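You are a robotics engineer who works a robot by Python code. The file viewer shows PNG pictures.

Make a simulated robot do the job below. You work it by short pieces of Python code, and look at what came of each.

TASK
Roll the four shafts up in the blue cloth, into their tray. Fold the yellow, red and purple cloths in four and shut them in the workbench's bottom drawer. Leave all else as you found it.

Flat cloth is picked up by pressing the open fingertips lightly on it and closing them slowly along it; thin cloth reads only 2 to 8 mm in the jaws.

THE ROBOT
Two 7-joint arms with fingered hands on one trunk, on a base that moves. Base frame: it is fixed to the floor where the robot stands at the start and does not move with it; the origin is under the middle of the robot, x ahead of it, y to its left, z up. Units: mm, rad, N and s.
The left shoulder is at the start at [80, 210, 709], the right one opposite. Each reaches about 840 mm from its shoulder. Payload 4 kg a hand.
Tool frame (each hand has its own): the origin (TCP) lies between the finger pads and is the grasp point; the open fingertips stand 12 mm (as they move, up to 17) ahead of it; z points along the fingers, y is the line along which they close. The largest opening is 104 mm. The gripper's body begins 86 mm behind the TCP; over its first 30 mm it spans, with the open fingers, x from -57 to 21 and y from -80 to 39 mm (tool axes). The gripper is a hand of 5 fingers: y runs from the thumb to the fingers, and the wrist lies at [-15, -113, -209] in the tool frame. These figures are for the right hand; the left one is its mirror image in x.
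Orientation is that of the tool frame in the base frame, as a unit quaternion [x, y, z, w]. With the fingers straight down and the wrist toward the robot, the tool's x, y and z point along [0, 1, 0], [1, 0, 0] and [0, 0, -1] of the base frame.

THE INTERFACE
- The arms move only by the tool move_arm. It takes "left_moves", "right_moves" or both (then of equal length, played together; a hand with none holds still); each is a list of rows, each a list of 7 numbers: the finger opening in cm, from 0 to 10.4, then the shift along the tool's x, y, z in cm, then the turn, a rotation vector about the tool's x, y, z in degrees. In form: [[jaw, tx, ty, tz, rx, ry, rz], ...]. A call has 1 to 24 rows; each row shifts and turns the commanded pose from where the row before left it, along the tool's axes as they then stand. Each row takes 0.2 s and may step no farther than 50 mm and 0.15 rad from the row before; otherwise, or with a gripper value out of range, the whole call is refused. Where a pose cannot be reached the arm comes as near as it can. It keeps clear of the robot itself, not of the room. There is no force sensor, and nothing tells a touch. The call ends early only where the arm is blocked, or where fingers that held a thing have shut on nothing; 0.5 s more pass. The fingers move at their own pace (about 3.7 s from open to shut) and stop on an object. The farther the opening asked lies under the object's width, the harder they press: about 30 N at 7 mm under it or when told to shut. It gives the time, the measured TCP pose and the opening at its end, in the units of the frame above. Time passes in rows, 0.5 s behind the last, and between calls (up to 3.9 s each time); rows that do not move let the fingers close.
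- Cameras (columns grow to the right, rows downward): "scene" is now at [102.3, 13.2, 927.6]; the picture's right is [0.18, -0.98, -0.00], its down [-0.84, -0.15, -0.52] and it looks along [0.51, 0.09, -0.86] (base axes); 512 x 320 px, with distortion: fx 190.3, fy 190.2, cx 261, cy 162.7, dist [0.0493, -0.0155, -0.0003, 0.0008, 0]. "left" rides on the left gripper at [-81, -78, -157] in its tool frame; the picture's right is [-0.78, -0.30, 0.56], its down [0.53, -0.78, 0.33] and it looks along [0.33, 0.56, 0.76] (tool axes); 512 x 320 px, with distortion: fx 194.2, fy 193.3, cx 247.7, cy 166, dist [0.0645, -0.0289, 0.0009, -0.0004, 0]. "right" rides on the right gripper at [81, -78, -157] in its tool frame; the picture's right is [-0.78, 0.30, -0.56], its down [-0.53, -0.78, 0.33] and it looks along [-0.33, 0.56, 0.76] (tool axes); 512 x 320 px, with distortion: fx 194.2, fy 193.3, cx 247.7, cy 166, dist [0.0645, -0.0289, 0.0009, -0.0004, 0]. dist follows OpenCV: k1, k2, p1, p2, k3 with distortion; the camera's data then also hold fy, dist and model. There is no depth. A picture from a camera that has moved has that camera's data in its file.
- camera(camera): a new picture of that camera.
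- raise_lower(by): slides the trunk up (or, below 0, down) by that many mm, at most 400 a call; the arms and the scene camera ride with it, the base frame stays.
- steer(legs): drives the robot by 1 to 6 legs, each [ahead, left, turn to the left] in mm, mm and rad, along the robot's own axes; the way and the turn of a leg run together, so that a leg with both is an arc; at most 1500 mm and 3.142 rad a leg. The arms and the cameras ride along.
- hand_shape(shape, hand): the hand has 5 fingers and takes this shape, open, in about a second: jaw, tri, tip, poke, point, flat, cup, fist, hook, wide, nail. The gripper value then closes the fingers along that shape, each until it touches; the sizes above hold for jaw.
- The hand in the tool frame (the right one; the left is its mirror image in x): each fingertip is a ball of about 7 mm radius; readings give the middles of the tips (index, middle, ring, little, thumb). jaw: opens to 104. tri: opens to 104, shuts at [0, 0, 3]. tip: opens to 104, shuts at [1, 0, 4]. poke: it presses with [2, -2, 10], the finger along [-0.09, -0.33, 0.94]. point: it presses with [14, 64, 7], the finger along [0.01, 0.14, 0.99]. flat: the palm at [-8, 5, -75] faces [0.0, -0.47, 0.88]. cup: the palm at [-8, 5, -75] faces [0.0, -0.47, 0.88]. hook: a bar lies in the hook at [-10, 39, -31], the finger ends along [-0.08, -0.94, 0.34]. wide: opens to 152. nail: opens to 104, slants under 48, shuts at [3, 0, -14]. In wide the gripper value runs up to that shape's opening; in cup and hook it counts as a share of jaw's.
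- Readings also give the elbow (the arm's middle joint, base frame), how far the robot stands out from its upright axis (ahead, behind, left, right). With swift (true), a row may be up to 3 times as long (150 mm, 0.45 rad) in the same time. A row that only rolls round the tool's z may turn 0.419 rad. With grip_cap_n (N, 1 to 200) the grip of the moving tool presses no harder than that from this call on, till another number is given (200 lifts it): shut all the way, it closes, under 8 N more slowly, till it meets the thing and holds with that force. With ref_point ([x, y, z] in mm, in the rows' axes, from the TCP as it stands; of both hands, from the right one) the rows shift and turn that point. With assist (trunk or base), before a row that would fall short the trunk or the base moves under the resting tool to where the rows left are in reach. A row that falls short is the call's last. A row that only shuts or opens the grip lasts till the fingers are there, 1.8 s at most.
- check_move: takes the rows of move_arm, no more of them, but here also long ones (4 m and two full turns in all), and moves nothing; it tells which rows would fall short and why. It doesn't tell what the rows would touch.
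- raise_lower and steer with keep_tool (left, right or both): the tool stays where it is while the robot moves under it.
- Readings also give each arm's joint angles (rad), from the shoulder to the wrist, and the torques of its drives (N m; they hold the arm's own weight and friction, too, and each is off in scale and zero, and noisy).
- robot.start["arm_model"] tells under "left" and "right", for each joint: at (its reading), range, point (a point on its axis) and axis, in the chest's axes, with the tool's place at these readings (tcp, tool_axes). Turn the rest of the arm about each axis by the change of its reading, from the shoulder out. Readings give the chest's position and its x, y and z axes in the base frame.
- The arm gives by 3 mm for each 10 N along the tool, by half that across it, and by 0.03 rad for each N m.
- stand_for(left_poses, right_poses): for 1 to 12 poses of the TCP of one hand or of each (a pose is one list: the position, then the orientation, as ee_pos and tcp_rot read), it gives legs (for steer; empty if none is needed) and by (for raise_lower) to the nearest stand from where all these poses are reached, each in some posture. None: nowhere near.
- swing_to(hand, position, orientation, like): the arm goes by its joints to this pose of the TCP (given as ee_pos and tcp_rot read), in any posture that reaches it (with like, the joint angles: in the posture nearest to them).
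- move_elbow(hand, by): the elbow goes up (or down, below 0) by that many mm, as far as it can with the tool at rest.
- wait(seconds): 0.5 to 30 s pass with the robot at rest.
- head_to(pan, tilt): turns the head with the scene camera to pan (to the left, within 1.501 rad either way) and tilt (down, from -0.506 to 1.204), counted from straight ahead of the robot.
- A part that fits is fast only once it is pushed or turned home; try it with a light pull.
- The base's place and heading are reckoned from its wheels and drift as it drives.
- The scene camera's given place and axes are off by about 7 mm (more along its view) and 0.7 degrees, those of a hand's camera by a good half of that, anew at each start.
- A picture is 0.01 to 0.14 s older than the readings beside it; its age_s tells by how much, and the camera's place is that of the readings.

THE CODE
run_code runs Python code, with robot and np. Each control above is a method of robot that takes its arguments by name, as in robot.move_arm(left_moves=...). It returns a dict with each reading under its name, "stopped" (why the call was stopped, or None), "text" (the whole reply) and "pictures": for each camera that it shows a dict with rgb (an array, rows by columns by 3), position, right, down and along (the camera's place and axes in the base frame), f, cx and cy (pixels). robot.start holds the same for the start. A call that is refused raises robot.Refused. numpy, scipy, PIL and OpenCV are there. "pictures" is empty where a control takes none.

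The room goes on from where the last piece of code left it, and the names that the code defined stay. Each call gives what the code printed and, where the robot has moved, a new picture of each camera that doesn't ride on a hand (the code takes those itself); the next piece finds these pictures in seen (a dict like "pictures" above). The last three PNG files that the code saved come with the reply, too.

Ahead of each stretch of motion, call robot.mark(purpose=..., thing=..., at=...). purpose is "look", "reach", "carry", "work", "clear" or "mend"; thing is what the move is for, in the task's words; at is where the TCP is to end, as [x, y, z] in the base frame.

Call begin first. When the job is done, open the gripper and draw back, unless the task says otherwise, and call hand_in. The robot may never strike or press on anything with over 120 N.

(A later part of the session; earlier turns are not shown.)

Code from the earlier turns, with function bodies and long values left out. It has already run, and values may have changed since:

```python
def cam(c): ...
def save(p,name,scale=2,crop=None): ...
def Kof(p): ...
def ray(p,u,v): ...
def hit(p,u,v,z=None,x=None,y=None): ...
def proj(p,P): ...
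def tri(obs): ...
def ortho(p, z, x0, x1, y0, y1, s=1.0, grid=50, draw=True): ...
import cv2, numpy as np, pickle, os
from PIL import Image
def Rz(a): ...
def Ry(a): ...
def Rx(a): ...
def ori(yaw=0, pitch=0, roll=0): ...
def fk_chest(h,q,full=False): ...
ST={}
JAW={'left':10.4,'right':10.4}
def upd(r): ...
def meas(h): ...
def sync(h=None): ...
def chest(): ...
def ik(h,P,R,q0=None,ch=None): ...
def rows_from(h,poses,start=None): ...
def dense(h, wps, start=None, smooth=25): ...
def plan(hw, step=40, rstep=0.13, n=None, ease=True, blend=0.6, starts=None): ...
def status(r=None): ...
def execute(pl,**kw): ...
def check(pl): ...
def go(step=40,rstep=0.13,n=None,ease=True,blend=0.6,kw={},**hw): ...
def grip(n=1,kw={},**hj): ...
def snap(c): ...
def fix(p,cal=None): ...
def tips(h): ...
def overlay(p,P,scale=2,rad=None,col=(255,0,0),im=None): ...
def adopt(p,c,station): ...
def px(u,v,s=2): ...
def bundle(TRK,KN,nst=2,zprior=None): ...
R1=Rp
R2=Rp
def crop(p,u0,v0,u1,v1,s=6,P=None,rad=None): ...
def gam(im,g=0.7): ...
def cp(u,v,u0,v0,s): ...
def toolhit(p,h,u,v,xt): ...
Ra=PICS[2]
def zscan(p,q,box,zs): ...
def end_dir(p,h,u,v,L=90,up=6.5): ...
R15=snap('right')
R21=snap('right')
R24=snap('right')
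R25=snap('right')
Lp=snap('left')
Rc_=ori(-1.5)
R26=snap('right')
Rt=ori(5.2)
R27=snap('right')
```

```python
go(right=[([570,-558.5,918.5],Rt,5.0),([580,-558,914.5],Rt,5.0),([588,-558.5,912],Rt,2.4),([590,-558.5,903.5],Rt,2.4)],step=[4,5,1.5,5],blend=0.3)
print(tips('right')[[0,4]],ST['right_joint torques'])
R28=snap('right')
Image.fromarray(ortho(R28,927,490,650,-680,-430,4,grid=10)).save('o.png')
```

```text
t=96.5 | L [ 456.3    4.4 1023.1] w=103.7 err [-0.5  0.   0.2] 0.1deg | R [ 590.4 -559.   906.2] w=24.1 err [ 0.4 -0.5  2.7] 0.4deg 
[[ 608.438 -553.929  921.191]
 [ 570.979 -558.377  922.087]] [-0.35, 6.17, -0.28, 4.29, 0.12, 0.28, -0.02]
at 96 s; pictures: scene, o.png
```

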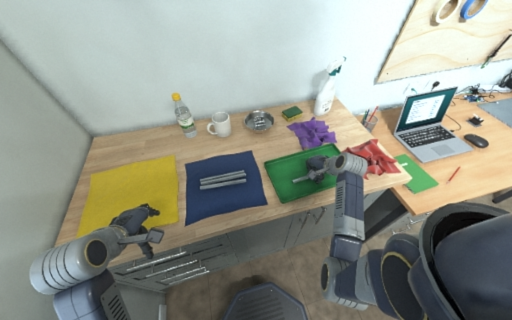

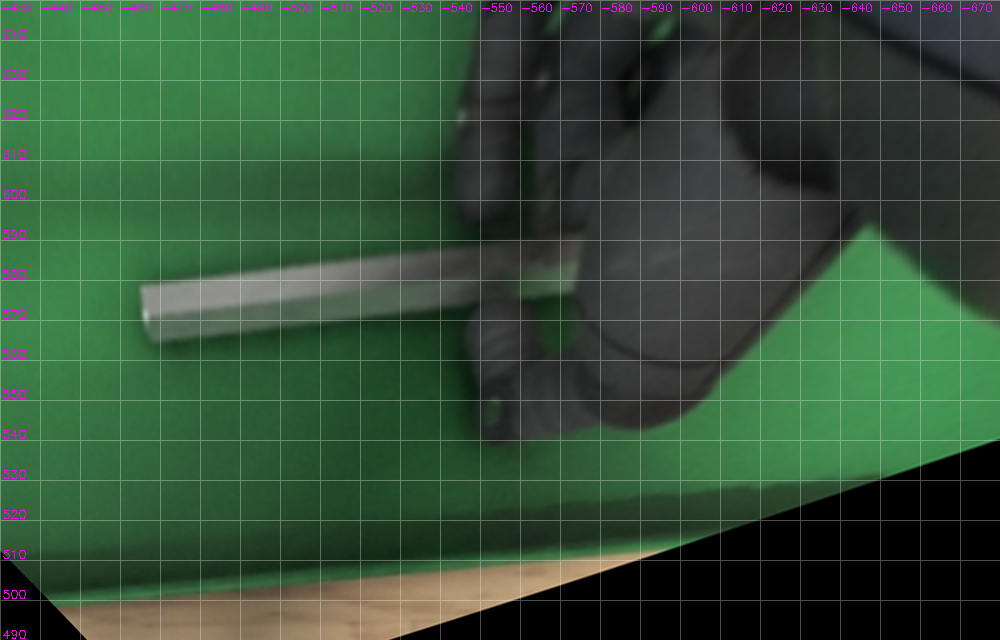

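```python
grip(right=0,n=2,kw=dict(grip_cap_n=8))
robot.mark(purpose="carry", thing="fourth shaft onto the blue cloth", at=[614,-201,916])
Rc_=ori(-2)
go(right=[([590,-558.5,925],Rt),([591,-549,946],Rt)],step=[7,14])
assert ST['right_gripper_width']>5
go(right=[([601,-350,950],ori(1)),([613,-217,940],Rc_),([614,-201.5,920],Rc_)],step=[32,32,10])
print(tips('right')[[0,4]])
R29=snap('right');Lp=snap('left')
Image.fromarray(np.vstack([ortho(R29,z,585,690,-260,-70,4,grid=10) for z in(936,925)])).save('o.png')
Image.fromarray(gam(crop(Lp,260,0,420,100,6))).save('l.png')
```

```text
t=98.2 | L [ 456.6    4.4 1023.1] w=103.7 err [-0.2  0.   0.2] 0.0deg | R [ 591.2 -559.   906.3] w=10.8 err [ 1.2 -0.5  2.8] 0.5deg 
t=99.8 | L [ 456.8    4.1 1023.1] w=103.7 err [ 0.  -0.3  0.2] 0.0deg | R [ 590.8 -549.4  946.4] w=7.2 err [-0.2 -0.4  0.4] 0.3deg 
t=103.0 | L [ 456.8    5.  1022.8] w=103.7 err [ 0.   0.6 -0.1] 0.2deg | R [ 613.4 -200.9  919.5] w=7.2 err [-0.6  0.6 -0.5] 0.4deg 
[[ 623.815 -198.314  933.351]
 [ 600.441 -196.917  934.616]]
at 103 s; pictures: scene, o.png, l.png
```

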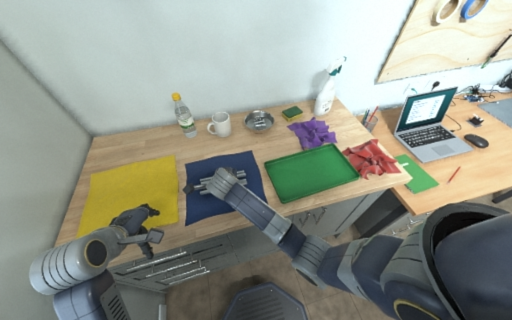

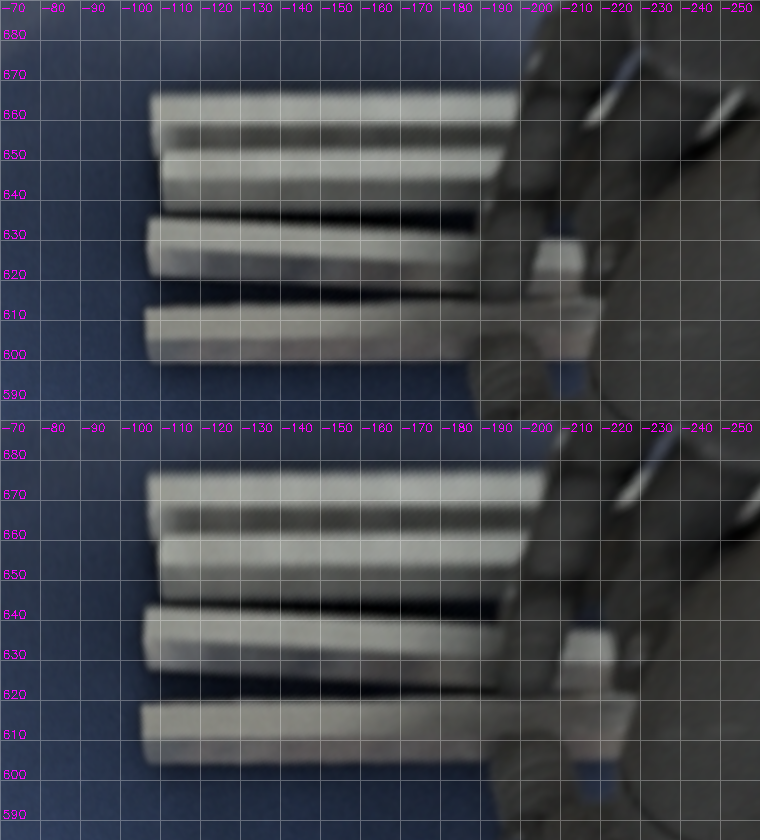

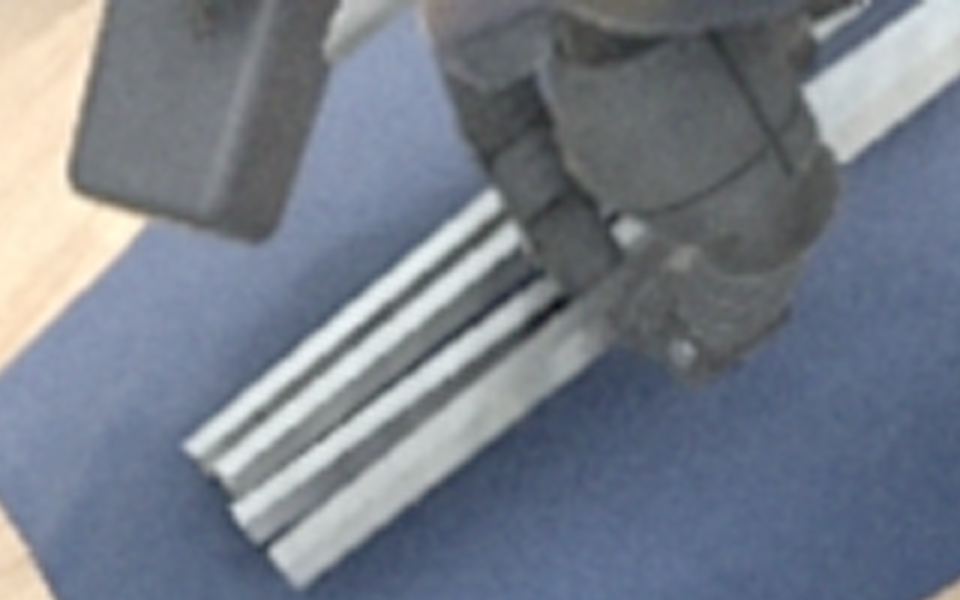

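```python
robot.mark(purpose="carry", thing="fourth shaft onto the other three", at=[666,-202,918])
Rc_=ori(-3)
go(right=[([618,-201.5,929],Rc_),([660,-202,929],Rc_),([666,-202,922],Rc_)],step=[8,16,6])
R30=snap('right')
Image.fromarray(np.vstack([ortho(R30,z,610,700,-260,-70,4,grid=10) for z in(938,925)])).save('o.png')
print(tips('right')[[0,4]],ST['right_joint torques'])
```

```text
t=104.6 | L [ 456.8    4.9 1022.9] w=103.7 err [0.  0.5 0. ] 0.0deg | R [ 665.6 -201.2  921.7] w=7.2 err [-0.4  0.8 -0.3] 0.3deg 
[[ 676.088 -198.802  935.53 ]
 [ 652.74  -197.078  936.863]] [-0.29, 11.48, 0.01, 6.32, -0.62, 0.73, 0.04]
at 105 s; pictures: scene, o.png
```

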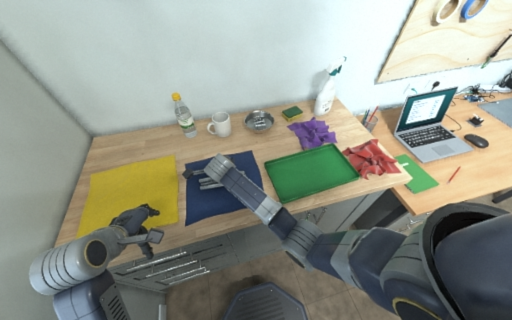

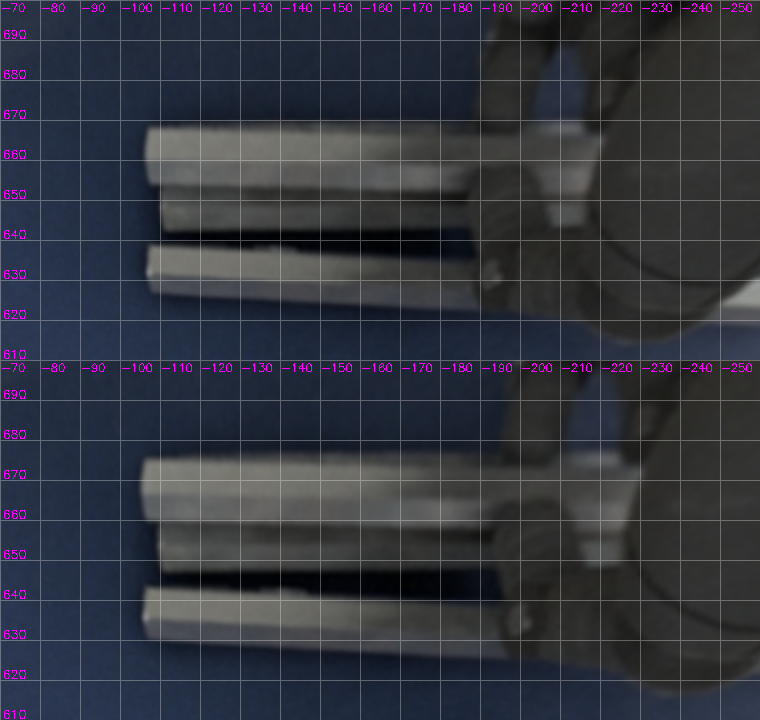

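```python
Rc_=ori(-1.8)
go(right=[([667,-202.5,917.5],Rc_)],n=2,ease=False)
print(tips('right')[[0,4]],ST['right_joint torques'])
robot.mark(purpose="clear", thing="fourth shaft", at=[668,-205,940])
grip(right=2.2)
R31=snap('right')
robot.mark(purpose="reach", thing="far edge of the blue cloth", at=[760,-322,965])
go(right=[([667,-204,940],Rc_,2.2),([700,-260,968],ori(0),2.8),([750,-318,968],ori(0),3.4)],step=[12,30,30])
R32=snap('right');A=snap('scene');Lp=snap('left')
save(R32,'r.png')
Image.fromarray(np.hstack([ortho(k,912,480,830,-380,-20,1.5,grid=50) for k in(A,Lp)])).save('o.png')
Image.fromarray(np.hstack([gam(crop(R31,130,110,300,260,3.5)),gam(crop(Lp,260,0,420,150,3.5))])).save('l.png')
```

```text
t=105.3 | L [ 456.5    4.9 1023.1] w=103.7 err [-0.3  0.5  0.2] 0.1deg | R [ 666.4 -201.4  918.8] w=7.6 err [-0.6  1.1  1.3] 0.3deg 
[[ 676.833 -198.873  932.648]
 [ 653.462 -197.481  933.95 ]] [0.02, 10.09, 0.02, 4.67, -0.24, 0.35, -0.07]
t=106.8 | L [ 456.9    4.9 1022.9] w=103.7 err [0.1 0.5 0. ] 0.2deg | R [ 666.1 -201.7  916.8] w=22.3 err [-0.9  0.8 -0.7] 0.2deg 
t=109.5 | L [ 456.9    4.6 1022.9] w=103.7 err [0.1 0.2 0. ] 0.0deg | R [ 749.6 -316.8  968. ] w=34.2 err [-0.4  1.2  0. ] 0.2deg
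at 110 s; pictures: scene, r.png, o.png, l.png
```

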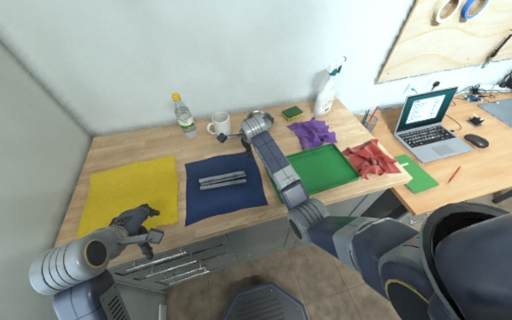

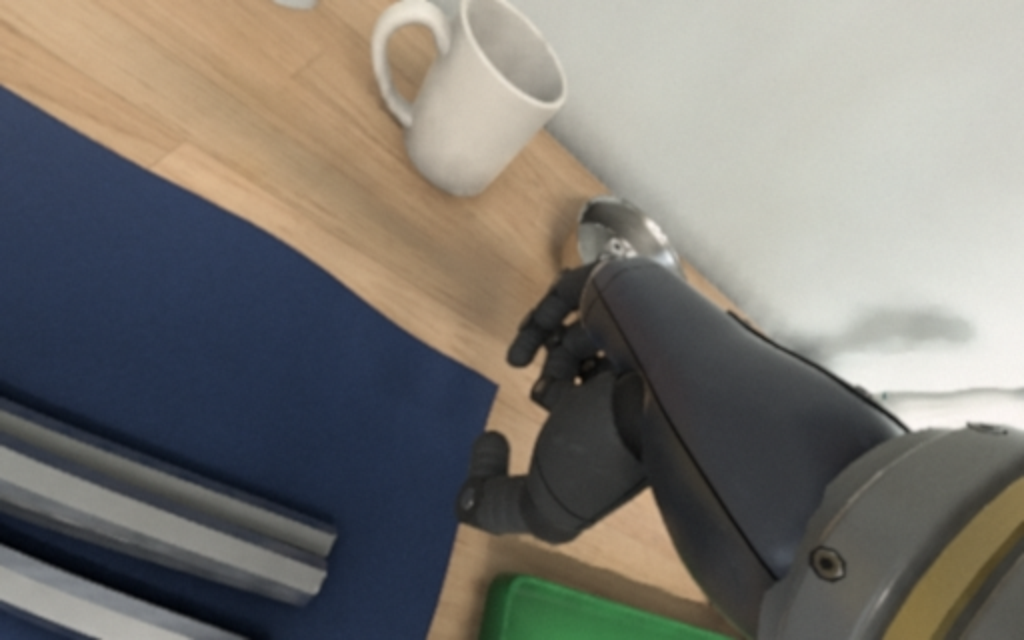

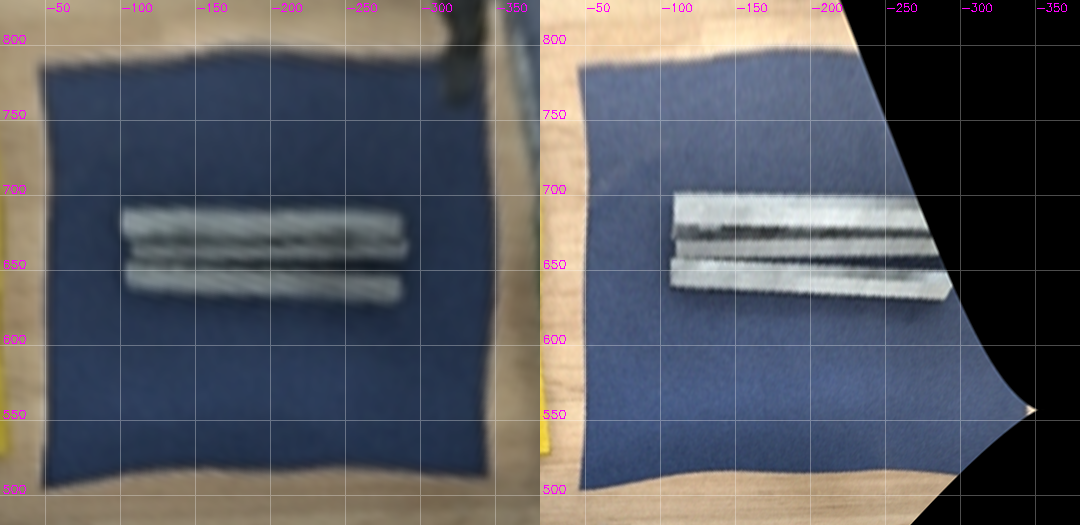

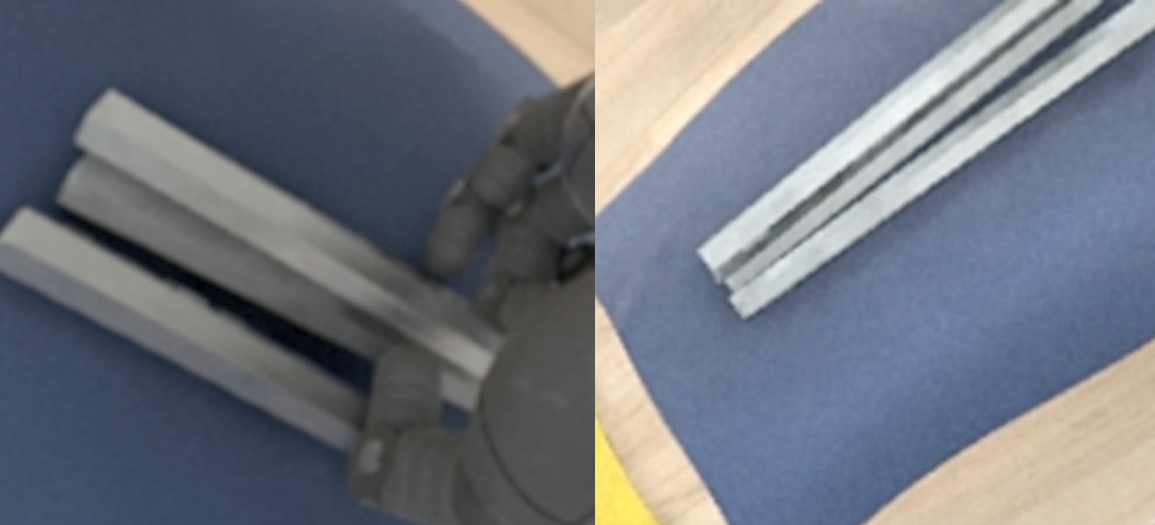

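```python
print('BR',hit(R32,*px(499,386),z=911),tri([(R32,)+px(499,386),(R1,)+px(270,97),(R2,)+px(287,24),(Ra,)+px(516,150)]))
print('BL',hit(R21,*px(351,67),z=911),hit(Lp,*px(499,146),z=911),tri([(R21,)+px(351,67),(R15,)+px(295,73),(Lp,)+px(499,146)]))
robot.mark(purpose="reach", thing="far corners of the blue cloth", at=[760,-331,935])
upd(robot.hand_shape(shape='tip',hand='right'));upd(robot.hand_shape(shape='tip',hand='left'));JAW['right']=10.4
Rp_=ori(0,1.5)
pl=plan({'left':[([620,-30,1005],ori(0,1),6),([756,-60,950],Rp_,3.4)],'right':[([755,-325,962],ori(0,1),6),([760,-332,950],Rp_,3.4)]},step=32)
check(pl);execute(pl)
print(tips('left')[[0,4]],tips('right')[[0,4]],ST['left_joint angles'],ST['right_joint angles'],ST['chest position'])
R33=snap('right');L33=snap('left')
Image.fromarray(np.hstack([ortho(L33,911,700,830,-140,-10,4,grid=10),ortho(R33,911,700,830,-380,-250,4,grid=10)])).save('o.png')
save(R33,'r.png');save(L33,'l.png')
```

```text
BR [ 791.479 -345.284  911.   ] (array([ 791.712, -345.26 ,  911.297]), array([0.4, 0.4, 1.1, 0.7]))
BL [783.589 -45.462 911.   ] [783.527 -44.87  911.   ] (array([785.322, -44.652, 909.855]), array([0.3, 0.4, 0.1]))
11 rows; every row is in reach
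left fingertips at the last pose, as now bent (base frame): [[813.0, -61.0, 947.0], [752.0, -52.0, 997.0], [749.0, -36.0, 1004.0], [748.0, -25.0, 1008.0], [696.0, -61.0, 951.0]]
right fingertips at the last pose, as now bent (base frame): [[819.0, -331.0, 946.0], [757.0, -340.0, 997.0], [754.0, -356.0, 1006.0], [753.0, -368.0, 1012.0], [701.0, -331.0, 949.0]]
t=114.6 | L [755.1 -60.2 950.5] w=34.6 err [-0.9 -0.2  0.5] 0.1deg | R [ 759.5 -330.5  949.5] w=35.3 err [-0.5  1.5 -0.5] 0.1deg 
[[778.773 -59.093 945.464]
 [729.137 -60.097 948.497]] [[ 783.154 -330.392  943.762]
 [ 735.625 -330.196  947.041]] [-0.08, 0.684, 0.058, 1.094, -0.058, -1.157, 0.03] [-0.159, 0.731, -0.091, 1.016, -0.087, -1.14, 0.258] [105.2, -233.2, 1328.5]
at 115 s; pictures: scene, o.png, r.png, l.png
```

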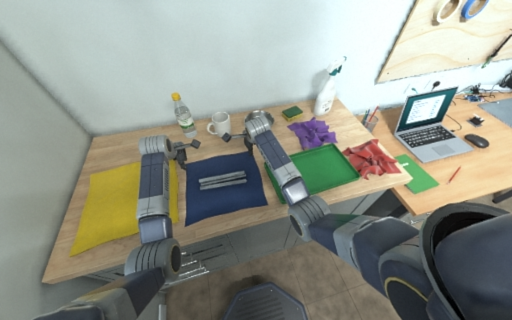

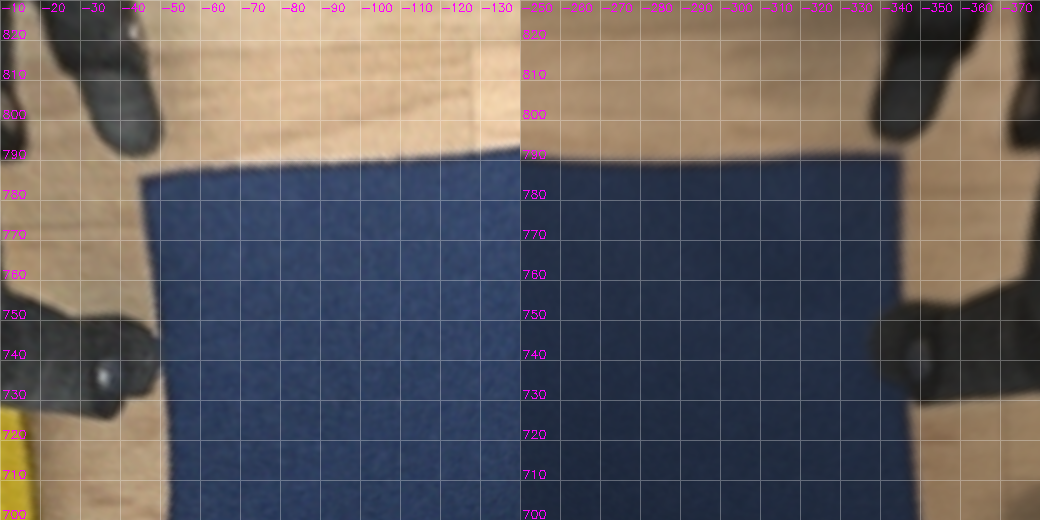

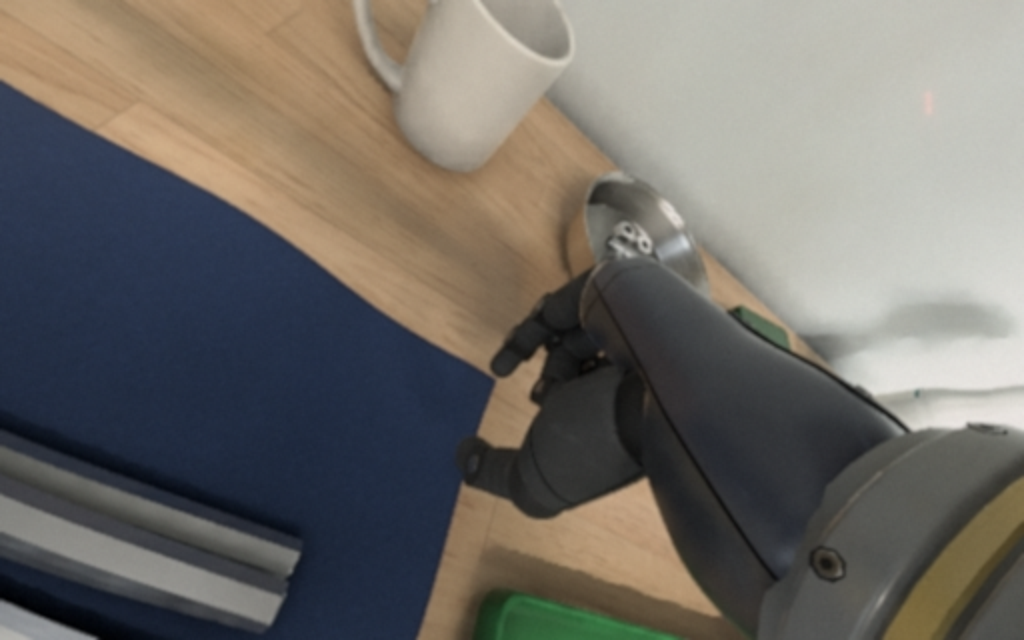

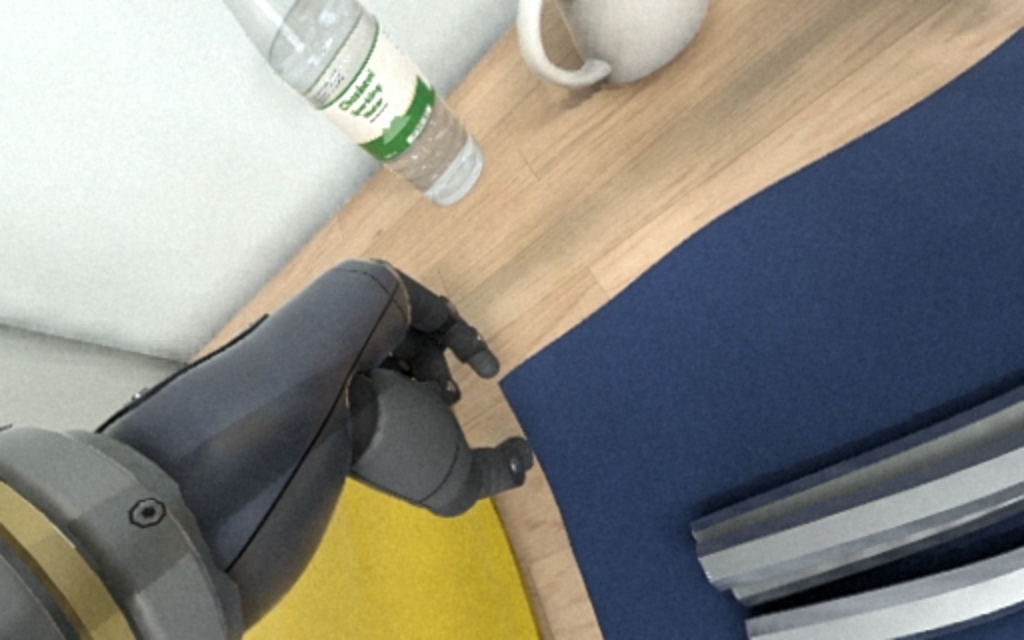

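```python
Rp_=ori(0,0.3)
robot.mark(purpose="reach", thing="far corners of the blue cloth", at=[761,-331,921])
go(left=[([757,-63,930],Rp_),([757,-63,920],Rp_)],right=[([761,-332,930],Rp_),([761,-332,920],Rp_)],step=[10,4])
for h in('left','right'): print(tips(h)[[0,4]],ST[h+'_joint torques'])
R34=snap('right');L34=snap('left')
Image.fromarray(np.hstack([gam(crop(L34,200,140,310,260,5)),gam(crop(R34,200,140,310,260,5))])).save('z.png')
```

```text
t=116.3 | L [756.6 -63.6 923.2] w=34.9 err [-0.4 -0.6  3.2] 0.2deg | R [ 761.  -330.4  922. ] w=35.6 err [0.  1.6 2. ] 0.4deg 
[[780.387 -62.513 918.73 ]
 [730.692 -63.508 920.573]] [-0.38, 14.49, 0.06, 6.37, -0.26, 0.27, 0.04]
[[ 784.8   -330.247  916.9  ]
 [ 735.303 -331.481  919.203]] [0.67, 10.96, 0.19, 4.84, -0.2, 0.38, -0.1]
at 116 s; pictures: scene, z.png
```

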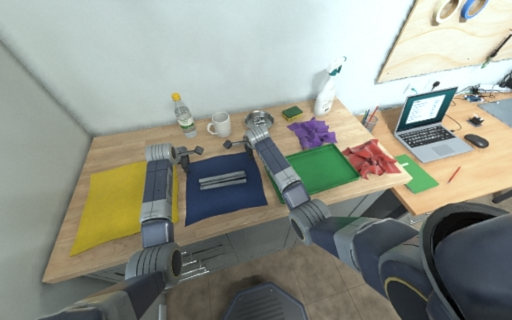

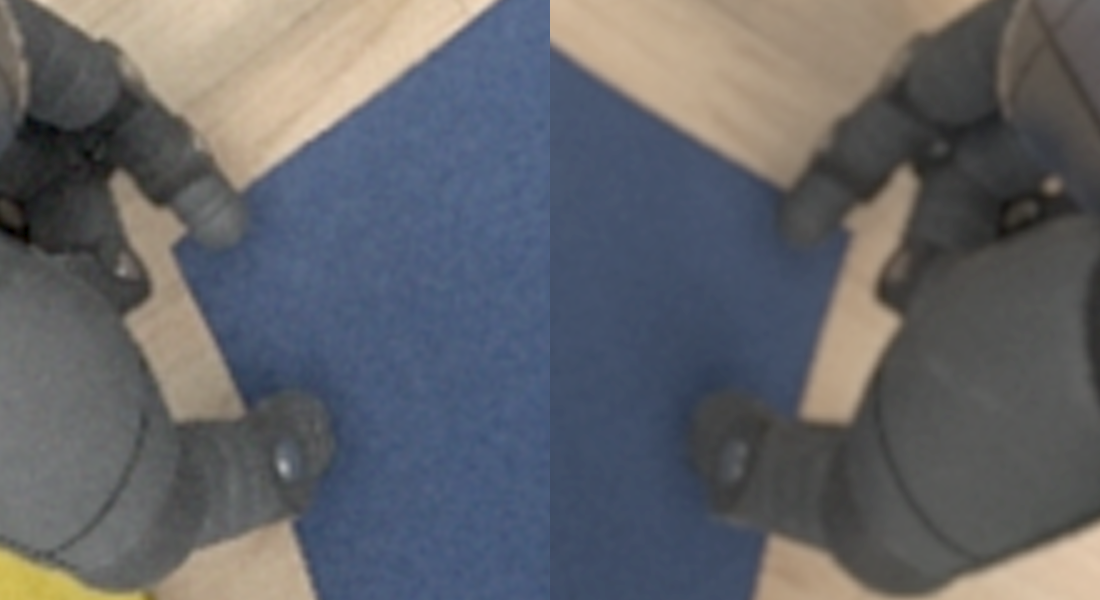

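```python
robot.mark(purpose="work", thing="pinch the blue cloth's far corners", at=[745,-331,921])
go(left=[([741,-63,920],Rp_,0)],right=[([745,-332,919.5],Rp_,0)],n=8,ease=False,kw=dict(grip_cap_n=25))
for h in('left','right'): print(tips(h)[[0,4]],ST[h+'_joint torques'])
R35=snap('right');L35=snap('left')
Image.fromarray(np.hstack([gam(crop(L35,190,130,320,270,4.5)),gam(crop(R35,190,130,320,270,4.5))])).save('z.png')
```

```text
t=118.3 | L [740.3 -63.7 923.4] w=0.0 err [-0.7 -0.7  3.4] 0.2deg | R [ 744.9 -330.3  920.5] w=8.6 err [-0.1  1.7  1. ] 0.1deg 
[[746.17  -64.515 918.169]
 [734.683 -63.408 920.431]] [-0.66, 13.98, -0.08, 6.26, -0.16, 0.29, 0.08]
[[ 751.392 -328.103  918.569]
 [ 737.794 -330.602  919.131]] [-0.22, 10.95, 0.0, 4.51, -0.06, 0.24, -0.04]
at 120 s; pictures: scene, z.png
```

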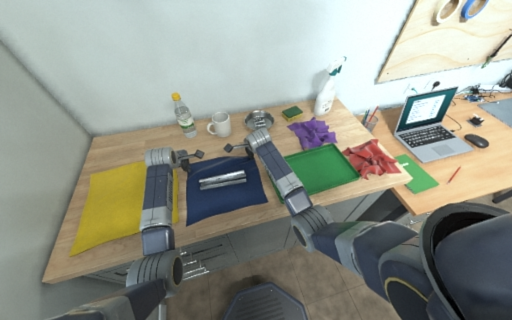

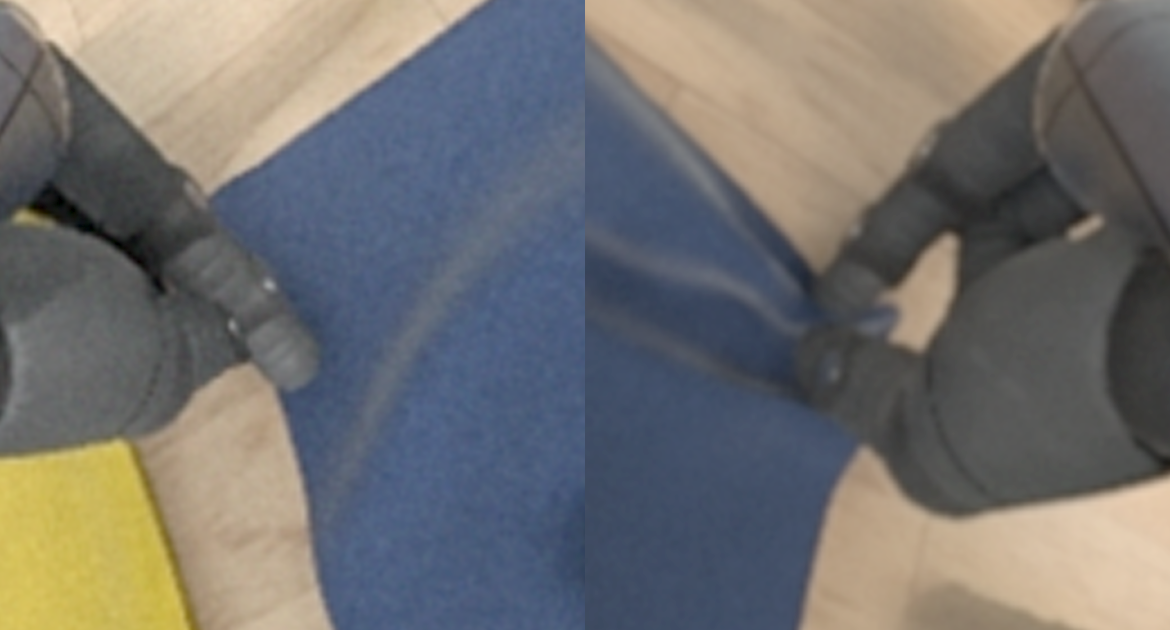

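```python
robot.mark(purpose="mend", thing="blue cloth's far left corner", at=[757,-63,921])
Rl=ori(0,3.5)
go(left=[([745,-63,930],Rp_,1.2),([757,-64,931],Rl,3.4)],step=[6,4])
print(tips('left')[[0,4]])
L36=snap('left');R36=snap('right')
Image.fromarray(np.hstack([ortho(L36,911,680,810,-160,-10,3.5,grid=10),ortho(R36,911,680,810,-380,-230,3.5,grid=10)])).save('o.png')
save(R36,'r.png');save(L36,'l.png')
```

```text
t=122.0 | L [756.  -64.8 932.2] w=33.5 err [-1.  -0.8  1.2] 0.2deg | R [ 744.6 -330.5  920.5] w=6.5 err [-0.4  1.5  1. ] 0.1deg 
[[780.566 -64.611 927.533]
 [730.237 -63.808 930.223]]
at 123 s; pictures: scene, o.png, r.png, l.png
```

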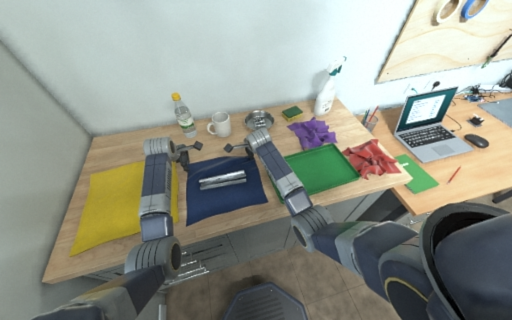

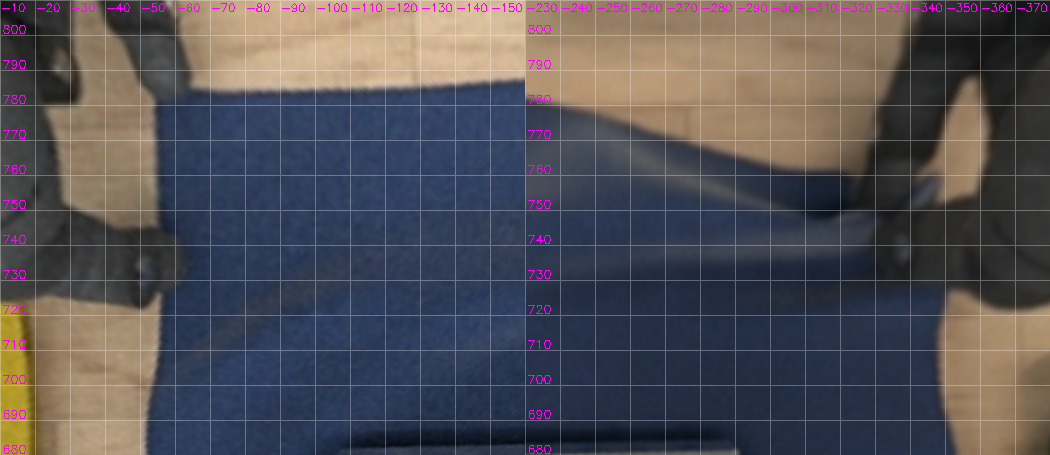

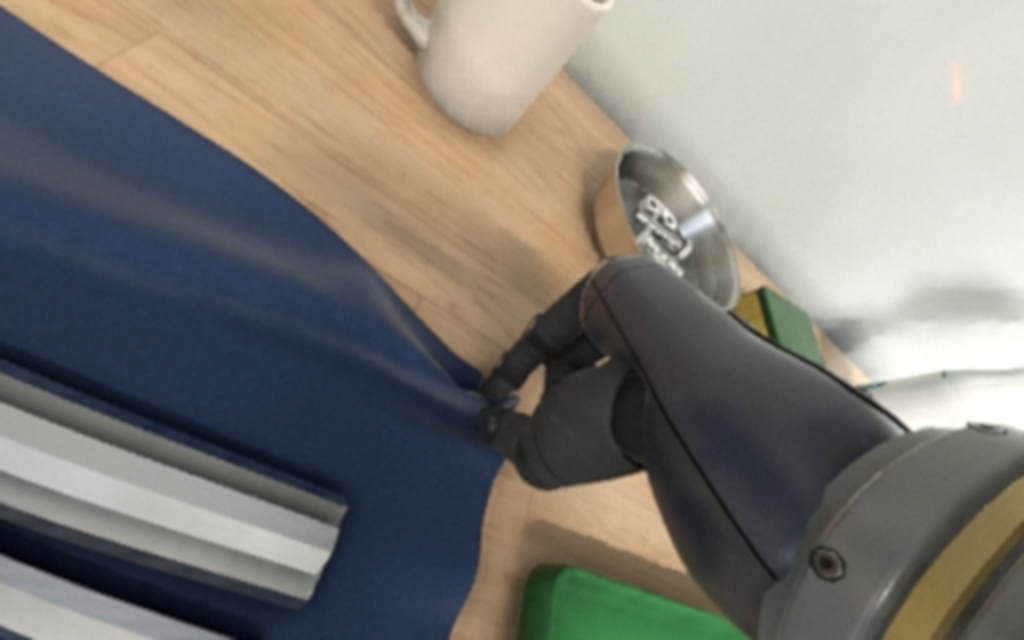

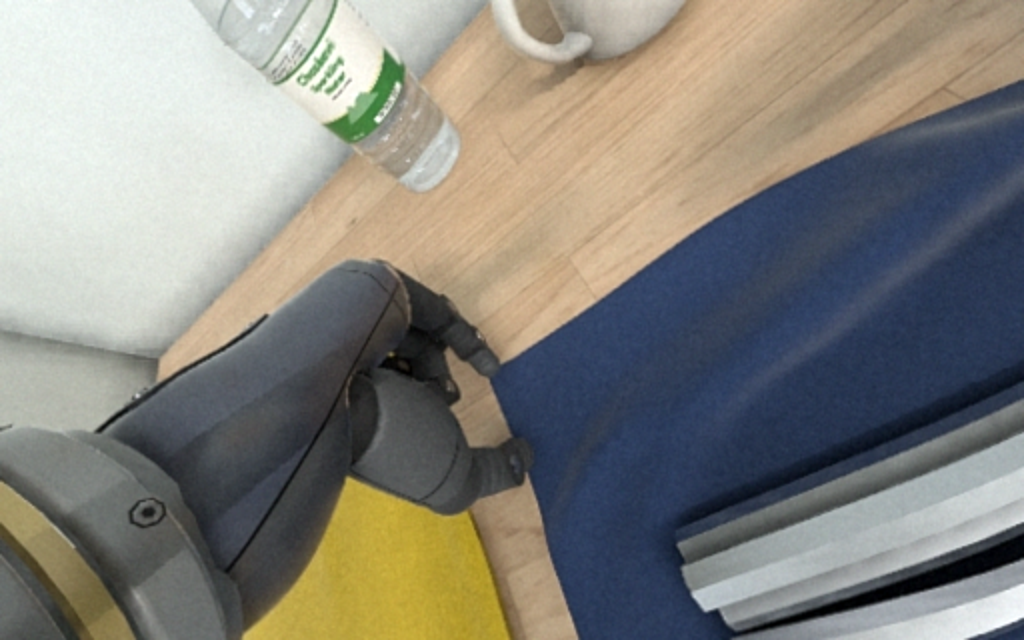

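```python
Rl=ori(0,4.5)
go(left=[([754,-69,927],Rl),([754,-69,919.5],Rl)],step=[7,4])
print(tips('left')[[0,4]],ST['left_joint torques'])
robot.mark(purpose="work", thing="pinch the blue cloth's far left corner", at=[738,-69,921])
go(left=[([738,-69,919],Rl,0)],n=8,ease=False)
print(tips('left')[[0,4]],ST['left_joint torques'])
L37=snap('left');R37=snap('right')
Image.fromarray(np.hstack([gam(crop(L37,190,130,320,270,4.5)),gam(crop(R37,190,130,320,270,4.5))])).save('z.png')
```

```text
t=123.8 | L [754.5 -70.  924.7] w=33.8 err [ 0.5 -1.   5.2] 0.9deg | R [ 744.2 -330.5  920.4] w=6.5 err [-0.8  1.5  0.9] 0.1deg 
[[777.885 -69.593 919.002]
 [728.842 -70.096 923.028]] [-0.59, 13.4, -0.06, 5.18, 0.06, 0.02, -0.02]
t=126.2 | L [738.  -70.4 923.3] w=0.0 err [ 0.  -1.4  4.3] 0.4deg | R [ 744.1 -330.7  920.4] w=6.5 err [-0.9  1.3  0.9] 0.1deg 
[[743.895 -71.7   918.772]
 [732.223 -70.2   921.002]] [-0.54, 13.0, 0.08, 5.23, -0.21, 0.12, 0.03]
at 127 s; pictures: scene, z.png
```

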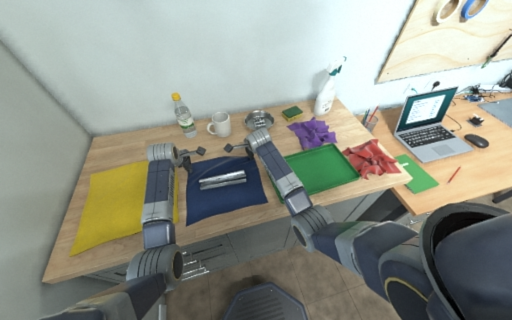

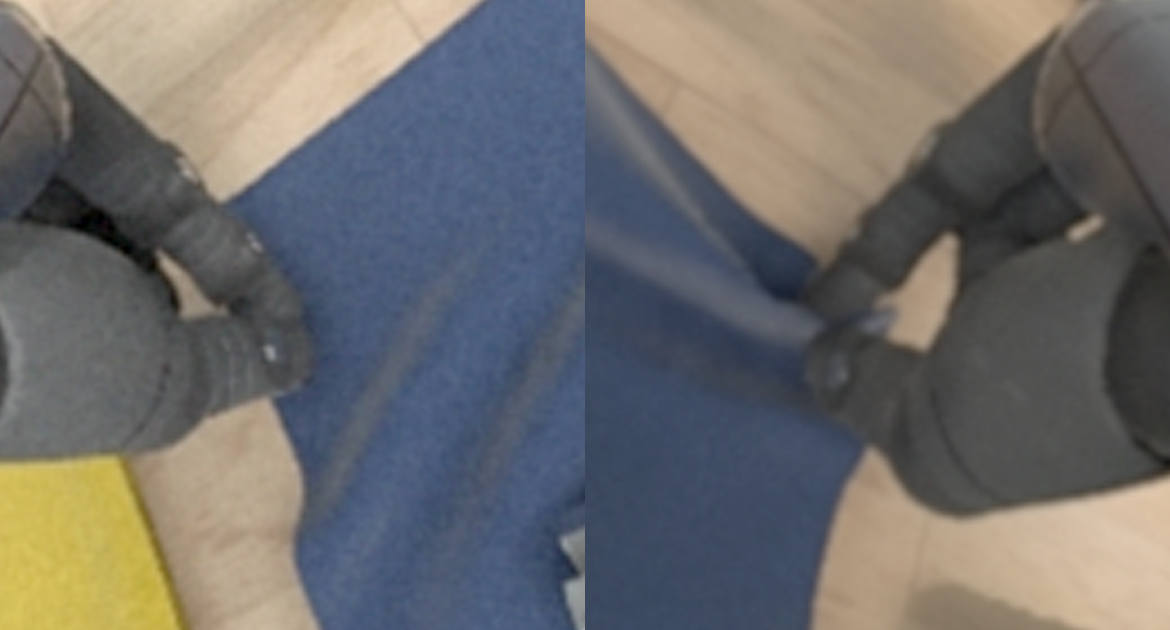

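```python
Image.fromarray(np.hstack([gam(ortho(k,911,670,810,-140,-20,3.2,grid=10)) for k in(L35,L36,L37)])).save('o.png')
save(L37,'l.png')
print(ST['left_fingertips'],ST['right_fingertips'])
```

```text
[[-1.3, 6.2, 4.1], [8.4, -4.0, -47.5], [24.2, -7.4, -55.5], [35.5, -7.7, -61.9], [0.2, -5.6, 2.7]] [[2.5, 5.1, 2.4], [-8.0, -2.7, -58.6], [-25.1, -4.7, -66.2], [-36.2, -4.7, -70.1], [-2.7, -5.7, 0.8]]
at 127 s; pictures: o.png, l.png
```

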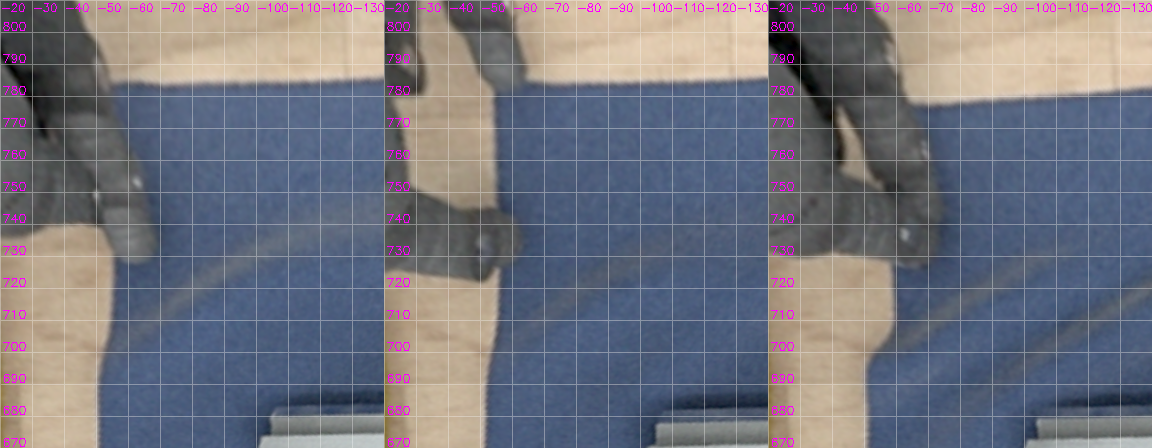

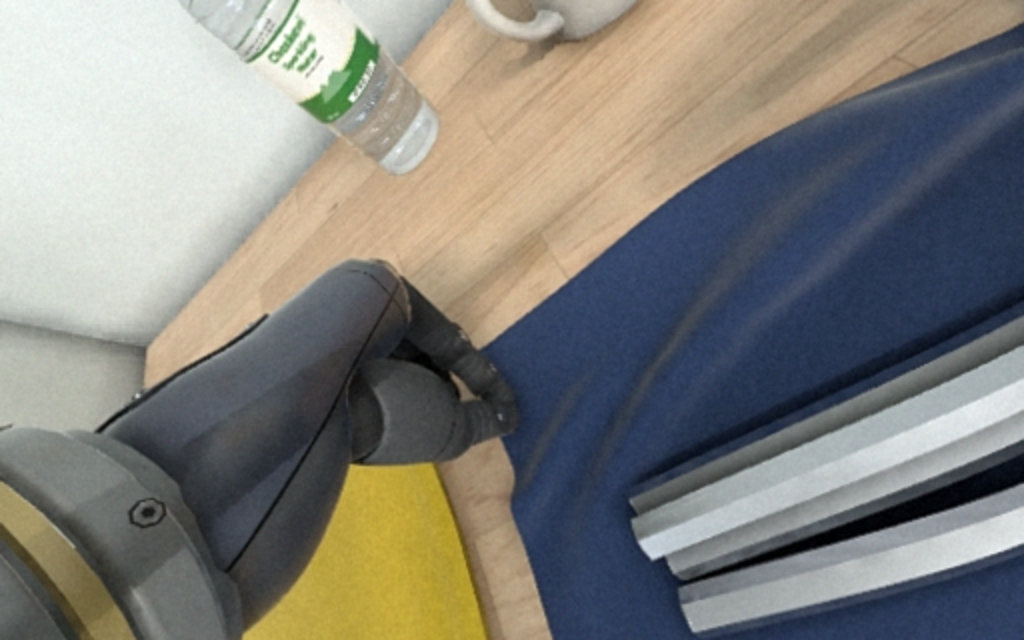

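```python
robot.mark(purpose="mend", thing="blue cloth's far left corner", at=[746,-75,923])
Rl=ori(0,0.8)
go(left=[([739,-70,930],ori(0,3),1.2),([746,-75,931],Rl,3.6),([746,-75,922.5],Rl,3.6)],step=[6,3,4],blend=0.3)
print(tips('left')[[0,4]],ST['left_joint torques'])
L38=snap('left')
robot.mark(purpose="work", thing="pinch the blue cloth's far left corner", at=[729,-75,923])
pl={'left':[]}
for k in range(1,6):
    j=3.6-0.33*k;P=np.array([746-1.65*k,-75,922.5]);pl['left']+=[(P+[0.8,0,0],Rl,j),(P,Rl,j)]
execute(pl)
print(tips('left')[[0,4]],ST['left_joint torques'])
L39=snap('left')
Image.fromarray(np.hstack([gam(crop(k,190,130,320,270,4.5)) for k in(L38,L39)])).save('z.png')
Image.fromarray(np.hstack([gam(ortho(k,911,670,810,-150,-30,3.5,grid=10)) for k in(L38,L39)])).save('o.png')
```

```text
t=129.9 | L [744.8 -75.5 924.5] w=34.9 err [-1.2 -0.5  2. ] 0.2deg | R [ 744.3 -330.6  920.4] w=6.5 err [-0.7  1.4  0.9] 0.1deg 
[[770.246 -74.923 920.904]
 [718.536 -74.269 920.81 ]] [-0.54, 15.62, 0.03, 8.49, -0.15, 0.61, 0.12]
t=133.4 | L [736.8 -75.7 923.6] w=20.9 err [-1.  -0.7  1.1] 0.3deg | R [ 744.3 -330.6  920.4] w=6.5 err [-0.7  1.4  0.9] 0.1deg 
[[753.71  -76.245 918.487]
 [718.655 -75.648 921.333]] [-0.58, 16.08, -0.06, 8.43, -0.16, 0.56, 0.11]
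at 134 s; pictures: scene, z.png, o.png
```

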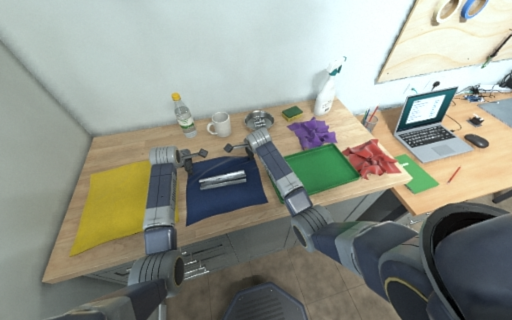

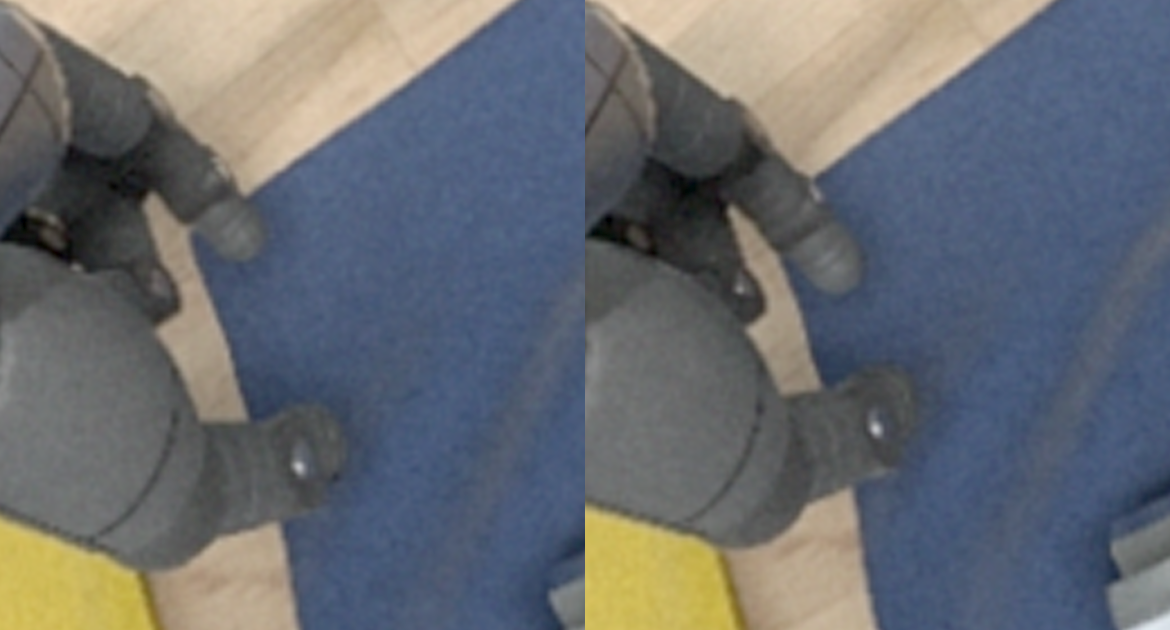

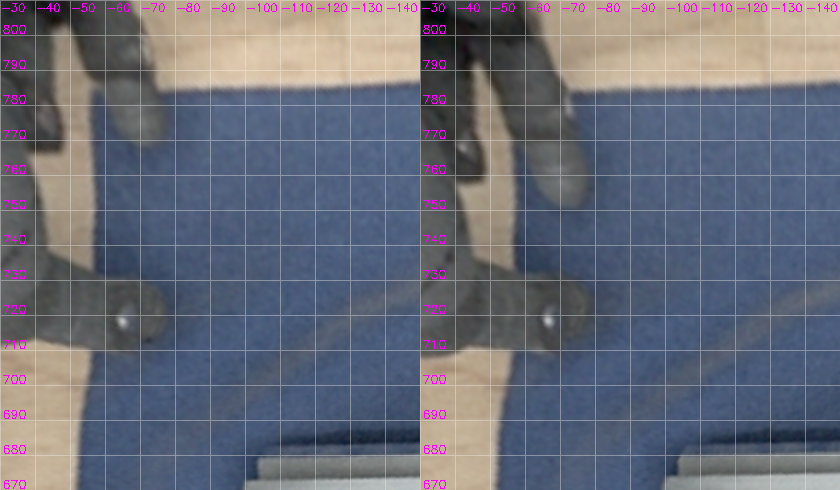

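```python
robot.mark(purpose="mend", thing="blue cloth's far left corner", at=[735,-79,923])
Rl=ori(0,0.3)
go(left=[([736,-78,936],Rl,2.0)],n=2,ease=False)
upd(robot.hand_shape(shape='jaw',hand='left'));JAW['left']=10.4
pl=plan({'left':[([735,-79,928],Rl),([735,-79,921.5],Rl)]},step=[2.5,3])
pl['left']=[(P,R,7.2) for P,R,j in pl['left']];execute(pl)
print(tips('left'),ST['left_joint torques'])
L40=snap('left')
robot.mark(purpose="work", thing="pinch the blue cloth's far left corner", at=[735,-79,922])
go(left=[([735,-79,921.5],Rl,3.6)],n=9,ease=False)
print(tips('left'),ST['left_joint torques'])
L41=snap('left')
Image.fromarray(np.hstack([gam(crop(k,180,120,320,280,4)) for k in(L40,L41)])).save('z.png')
Image.fromarray(np.hstack([gam(ortho(k,911,670,810,-150,-30,3.5,grid=10)) for k in(L40,L41)])).save('o.png')
```

```text
t=135.7 | L [735.2 -79.1 937.6] w=20.9 err [-0.8 -1.1  1.6] 0.2deg | R [ 744.2 -330.6  920.4] w=6.5 err [-0.8  1.4  0.9] 0.1deg 
t=139.0 | L [734.7 -79.5 923.3] w=71.3 err [-0.3 -0.5  1.8] 0.2deg | R [ 744.2 -330.6  920.4] w=6.5 err [-0.8  1.4  0.9] 0.1deg 
[[777.376 -84.779 918.538]
 [777.834 -68.478 919.034]
 [777.324 -51.479 923.538]
 [779.095 -38.074 936.323]
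 [690.277 -79.426 920.877]] [-0.34, 15.16, 0.12, 8.13, -0.14, 0.54, 0.05]
t=144.3 | L [734.6 -80.  923.4] w=34.6 err [-0.4 -1.   1.9] 0.2deg | R [ 744.  -330.3  920.5] w=6.5 err [-1.   1.7  1. ] 0.3deg  STOPPED: stopped in row 9 (left hand): the held thing left the tool; the commanded pose is now the measured one
t: 144.3
left_ee_pos: [734.6, -80.0, 923.4]
left_tcp_rot: [0.706, 0.708, -0.003, -0.003]
left_gripper_width: 34.6
left_shape: jaw
left_fingertips: [[-6.1, 25.3, 3.7], [10.3, 24.2, 4.0], [26.9, 25.9, -0.4], [41.8, 28.2, -11.5], [0.4, -25.8, 3.0]]
left_joint angles: [-0.122, 0.581, 0.044, 1.152, -0.08, -1.096, 0.091]
left_joint torques: [-0.63, 14.44, -0.05, 8.7, -0.18, 0.5, 0.1]
left_elbow: [328.0, -42.0, 1067.0]
right_ee_pos: [744.0, -330.3, 920.5]
right_tcp_rot: [0.707, 0.707, -0.004, -0.001]
r
Traceback (most recent call last):
  File "code55", line 11, in <module>
    go(left=[([735,-79,921.5],Rl,3.6)],n=9,ease=False)
    ~~^^^^^^^^^^^^^^^^^^^^^^^^^^^^^^^^^^^^^^^^^^^^^^^^
RuntimeError: stopped
at 145 s; pictures: scene
```

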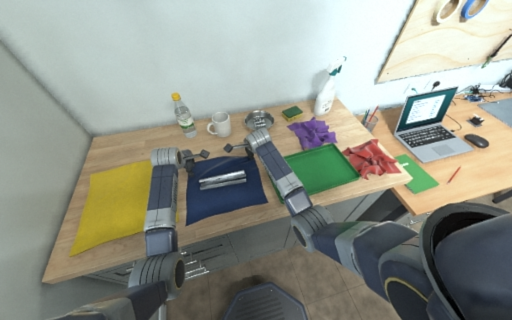

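```python
L41=snap('left')
Image.fromarray(np.hstack([gam(crop(k,180,120,320,280,4)) for k in(L40,L41)])).save('z.png')
Image.fromarray(np.hstack([gam(ortho(k,911,670,810,-150,-30,3.5,grid=10)) for k in(L40,L41)])).save('o.png')
save(L41,'l.png')
```

```text
at 149 s; pictures: z.png, o.png, l.png
```

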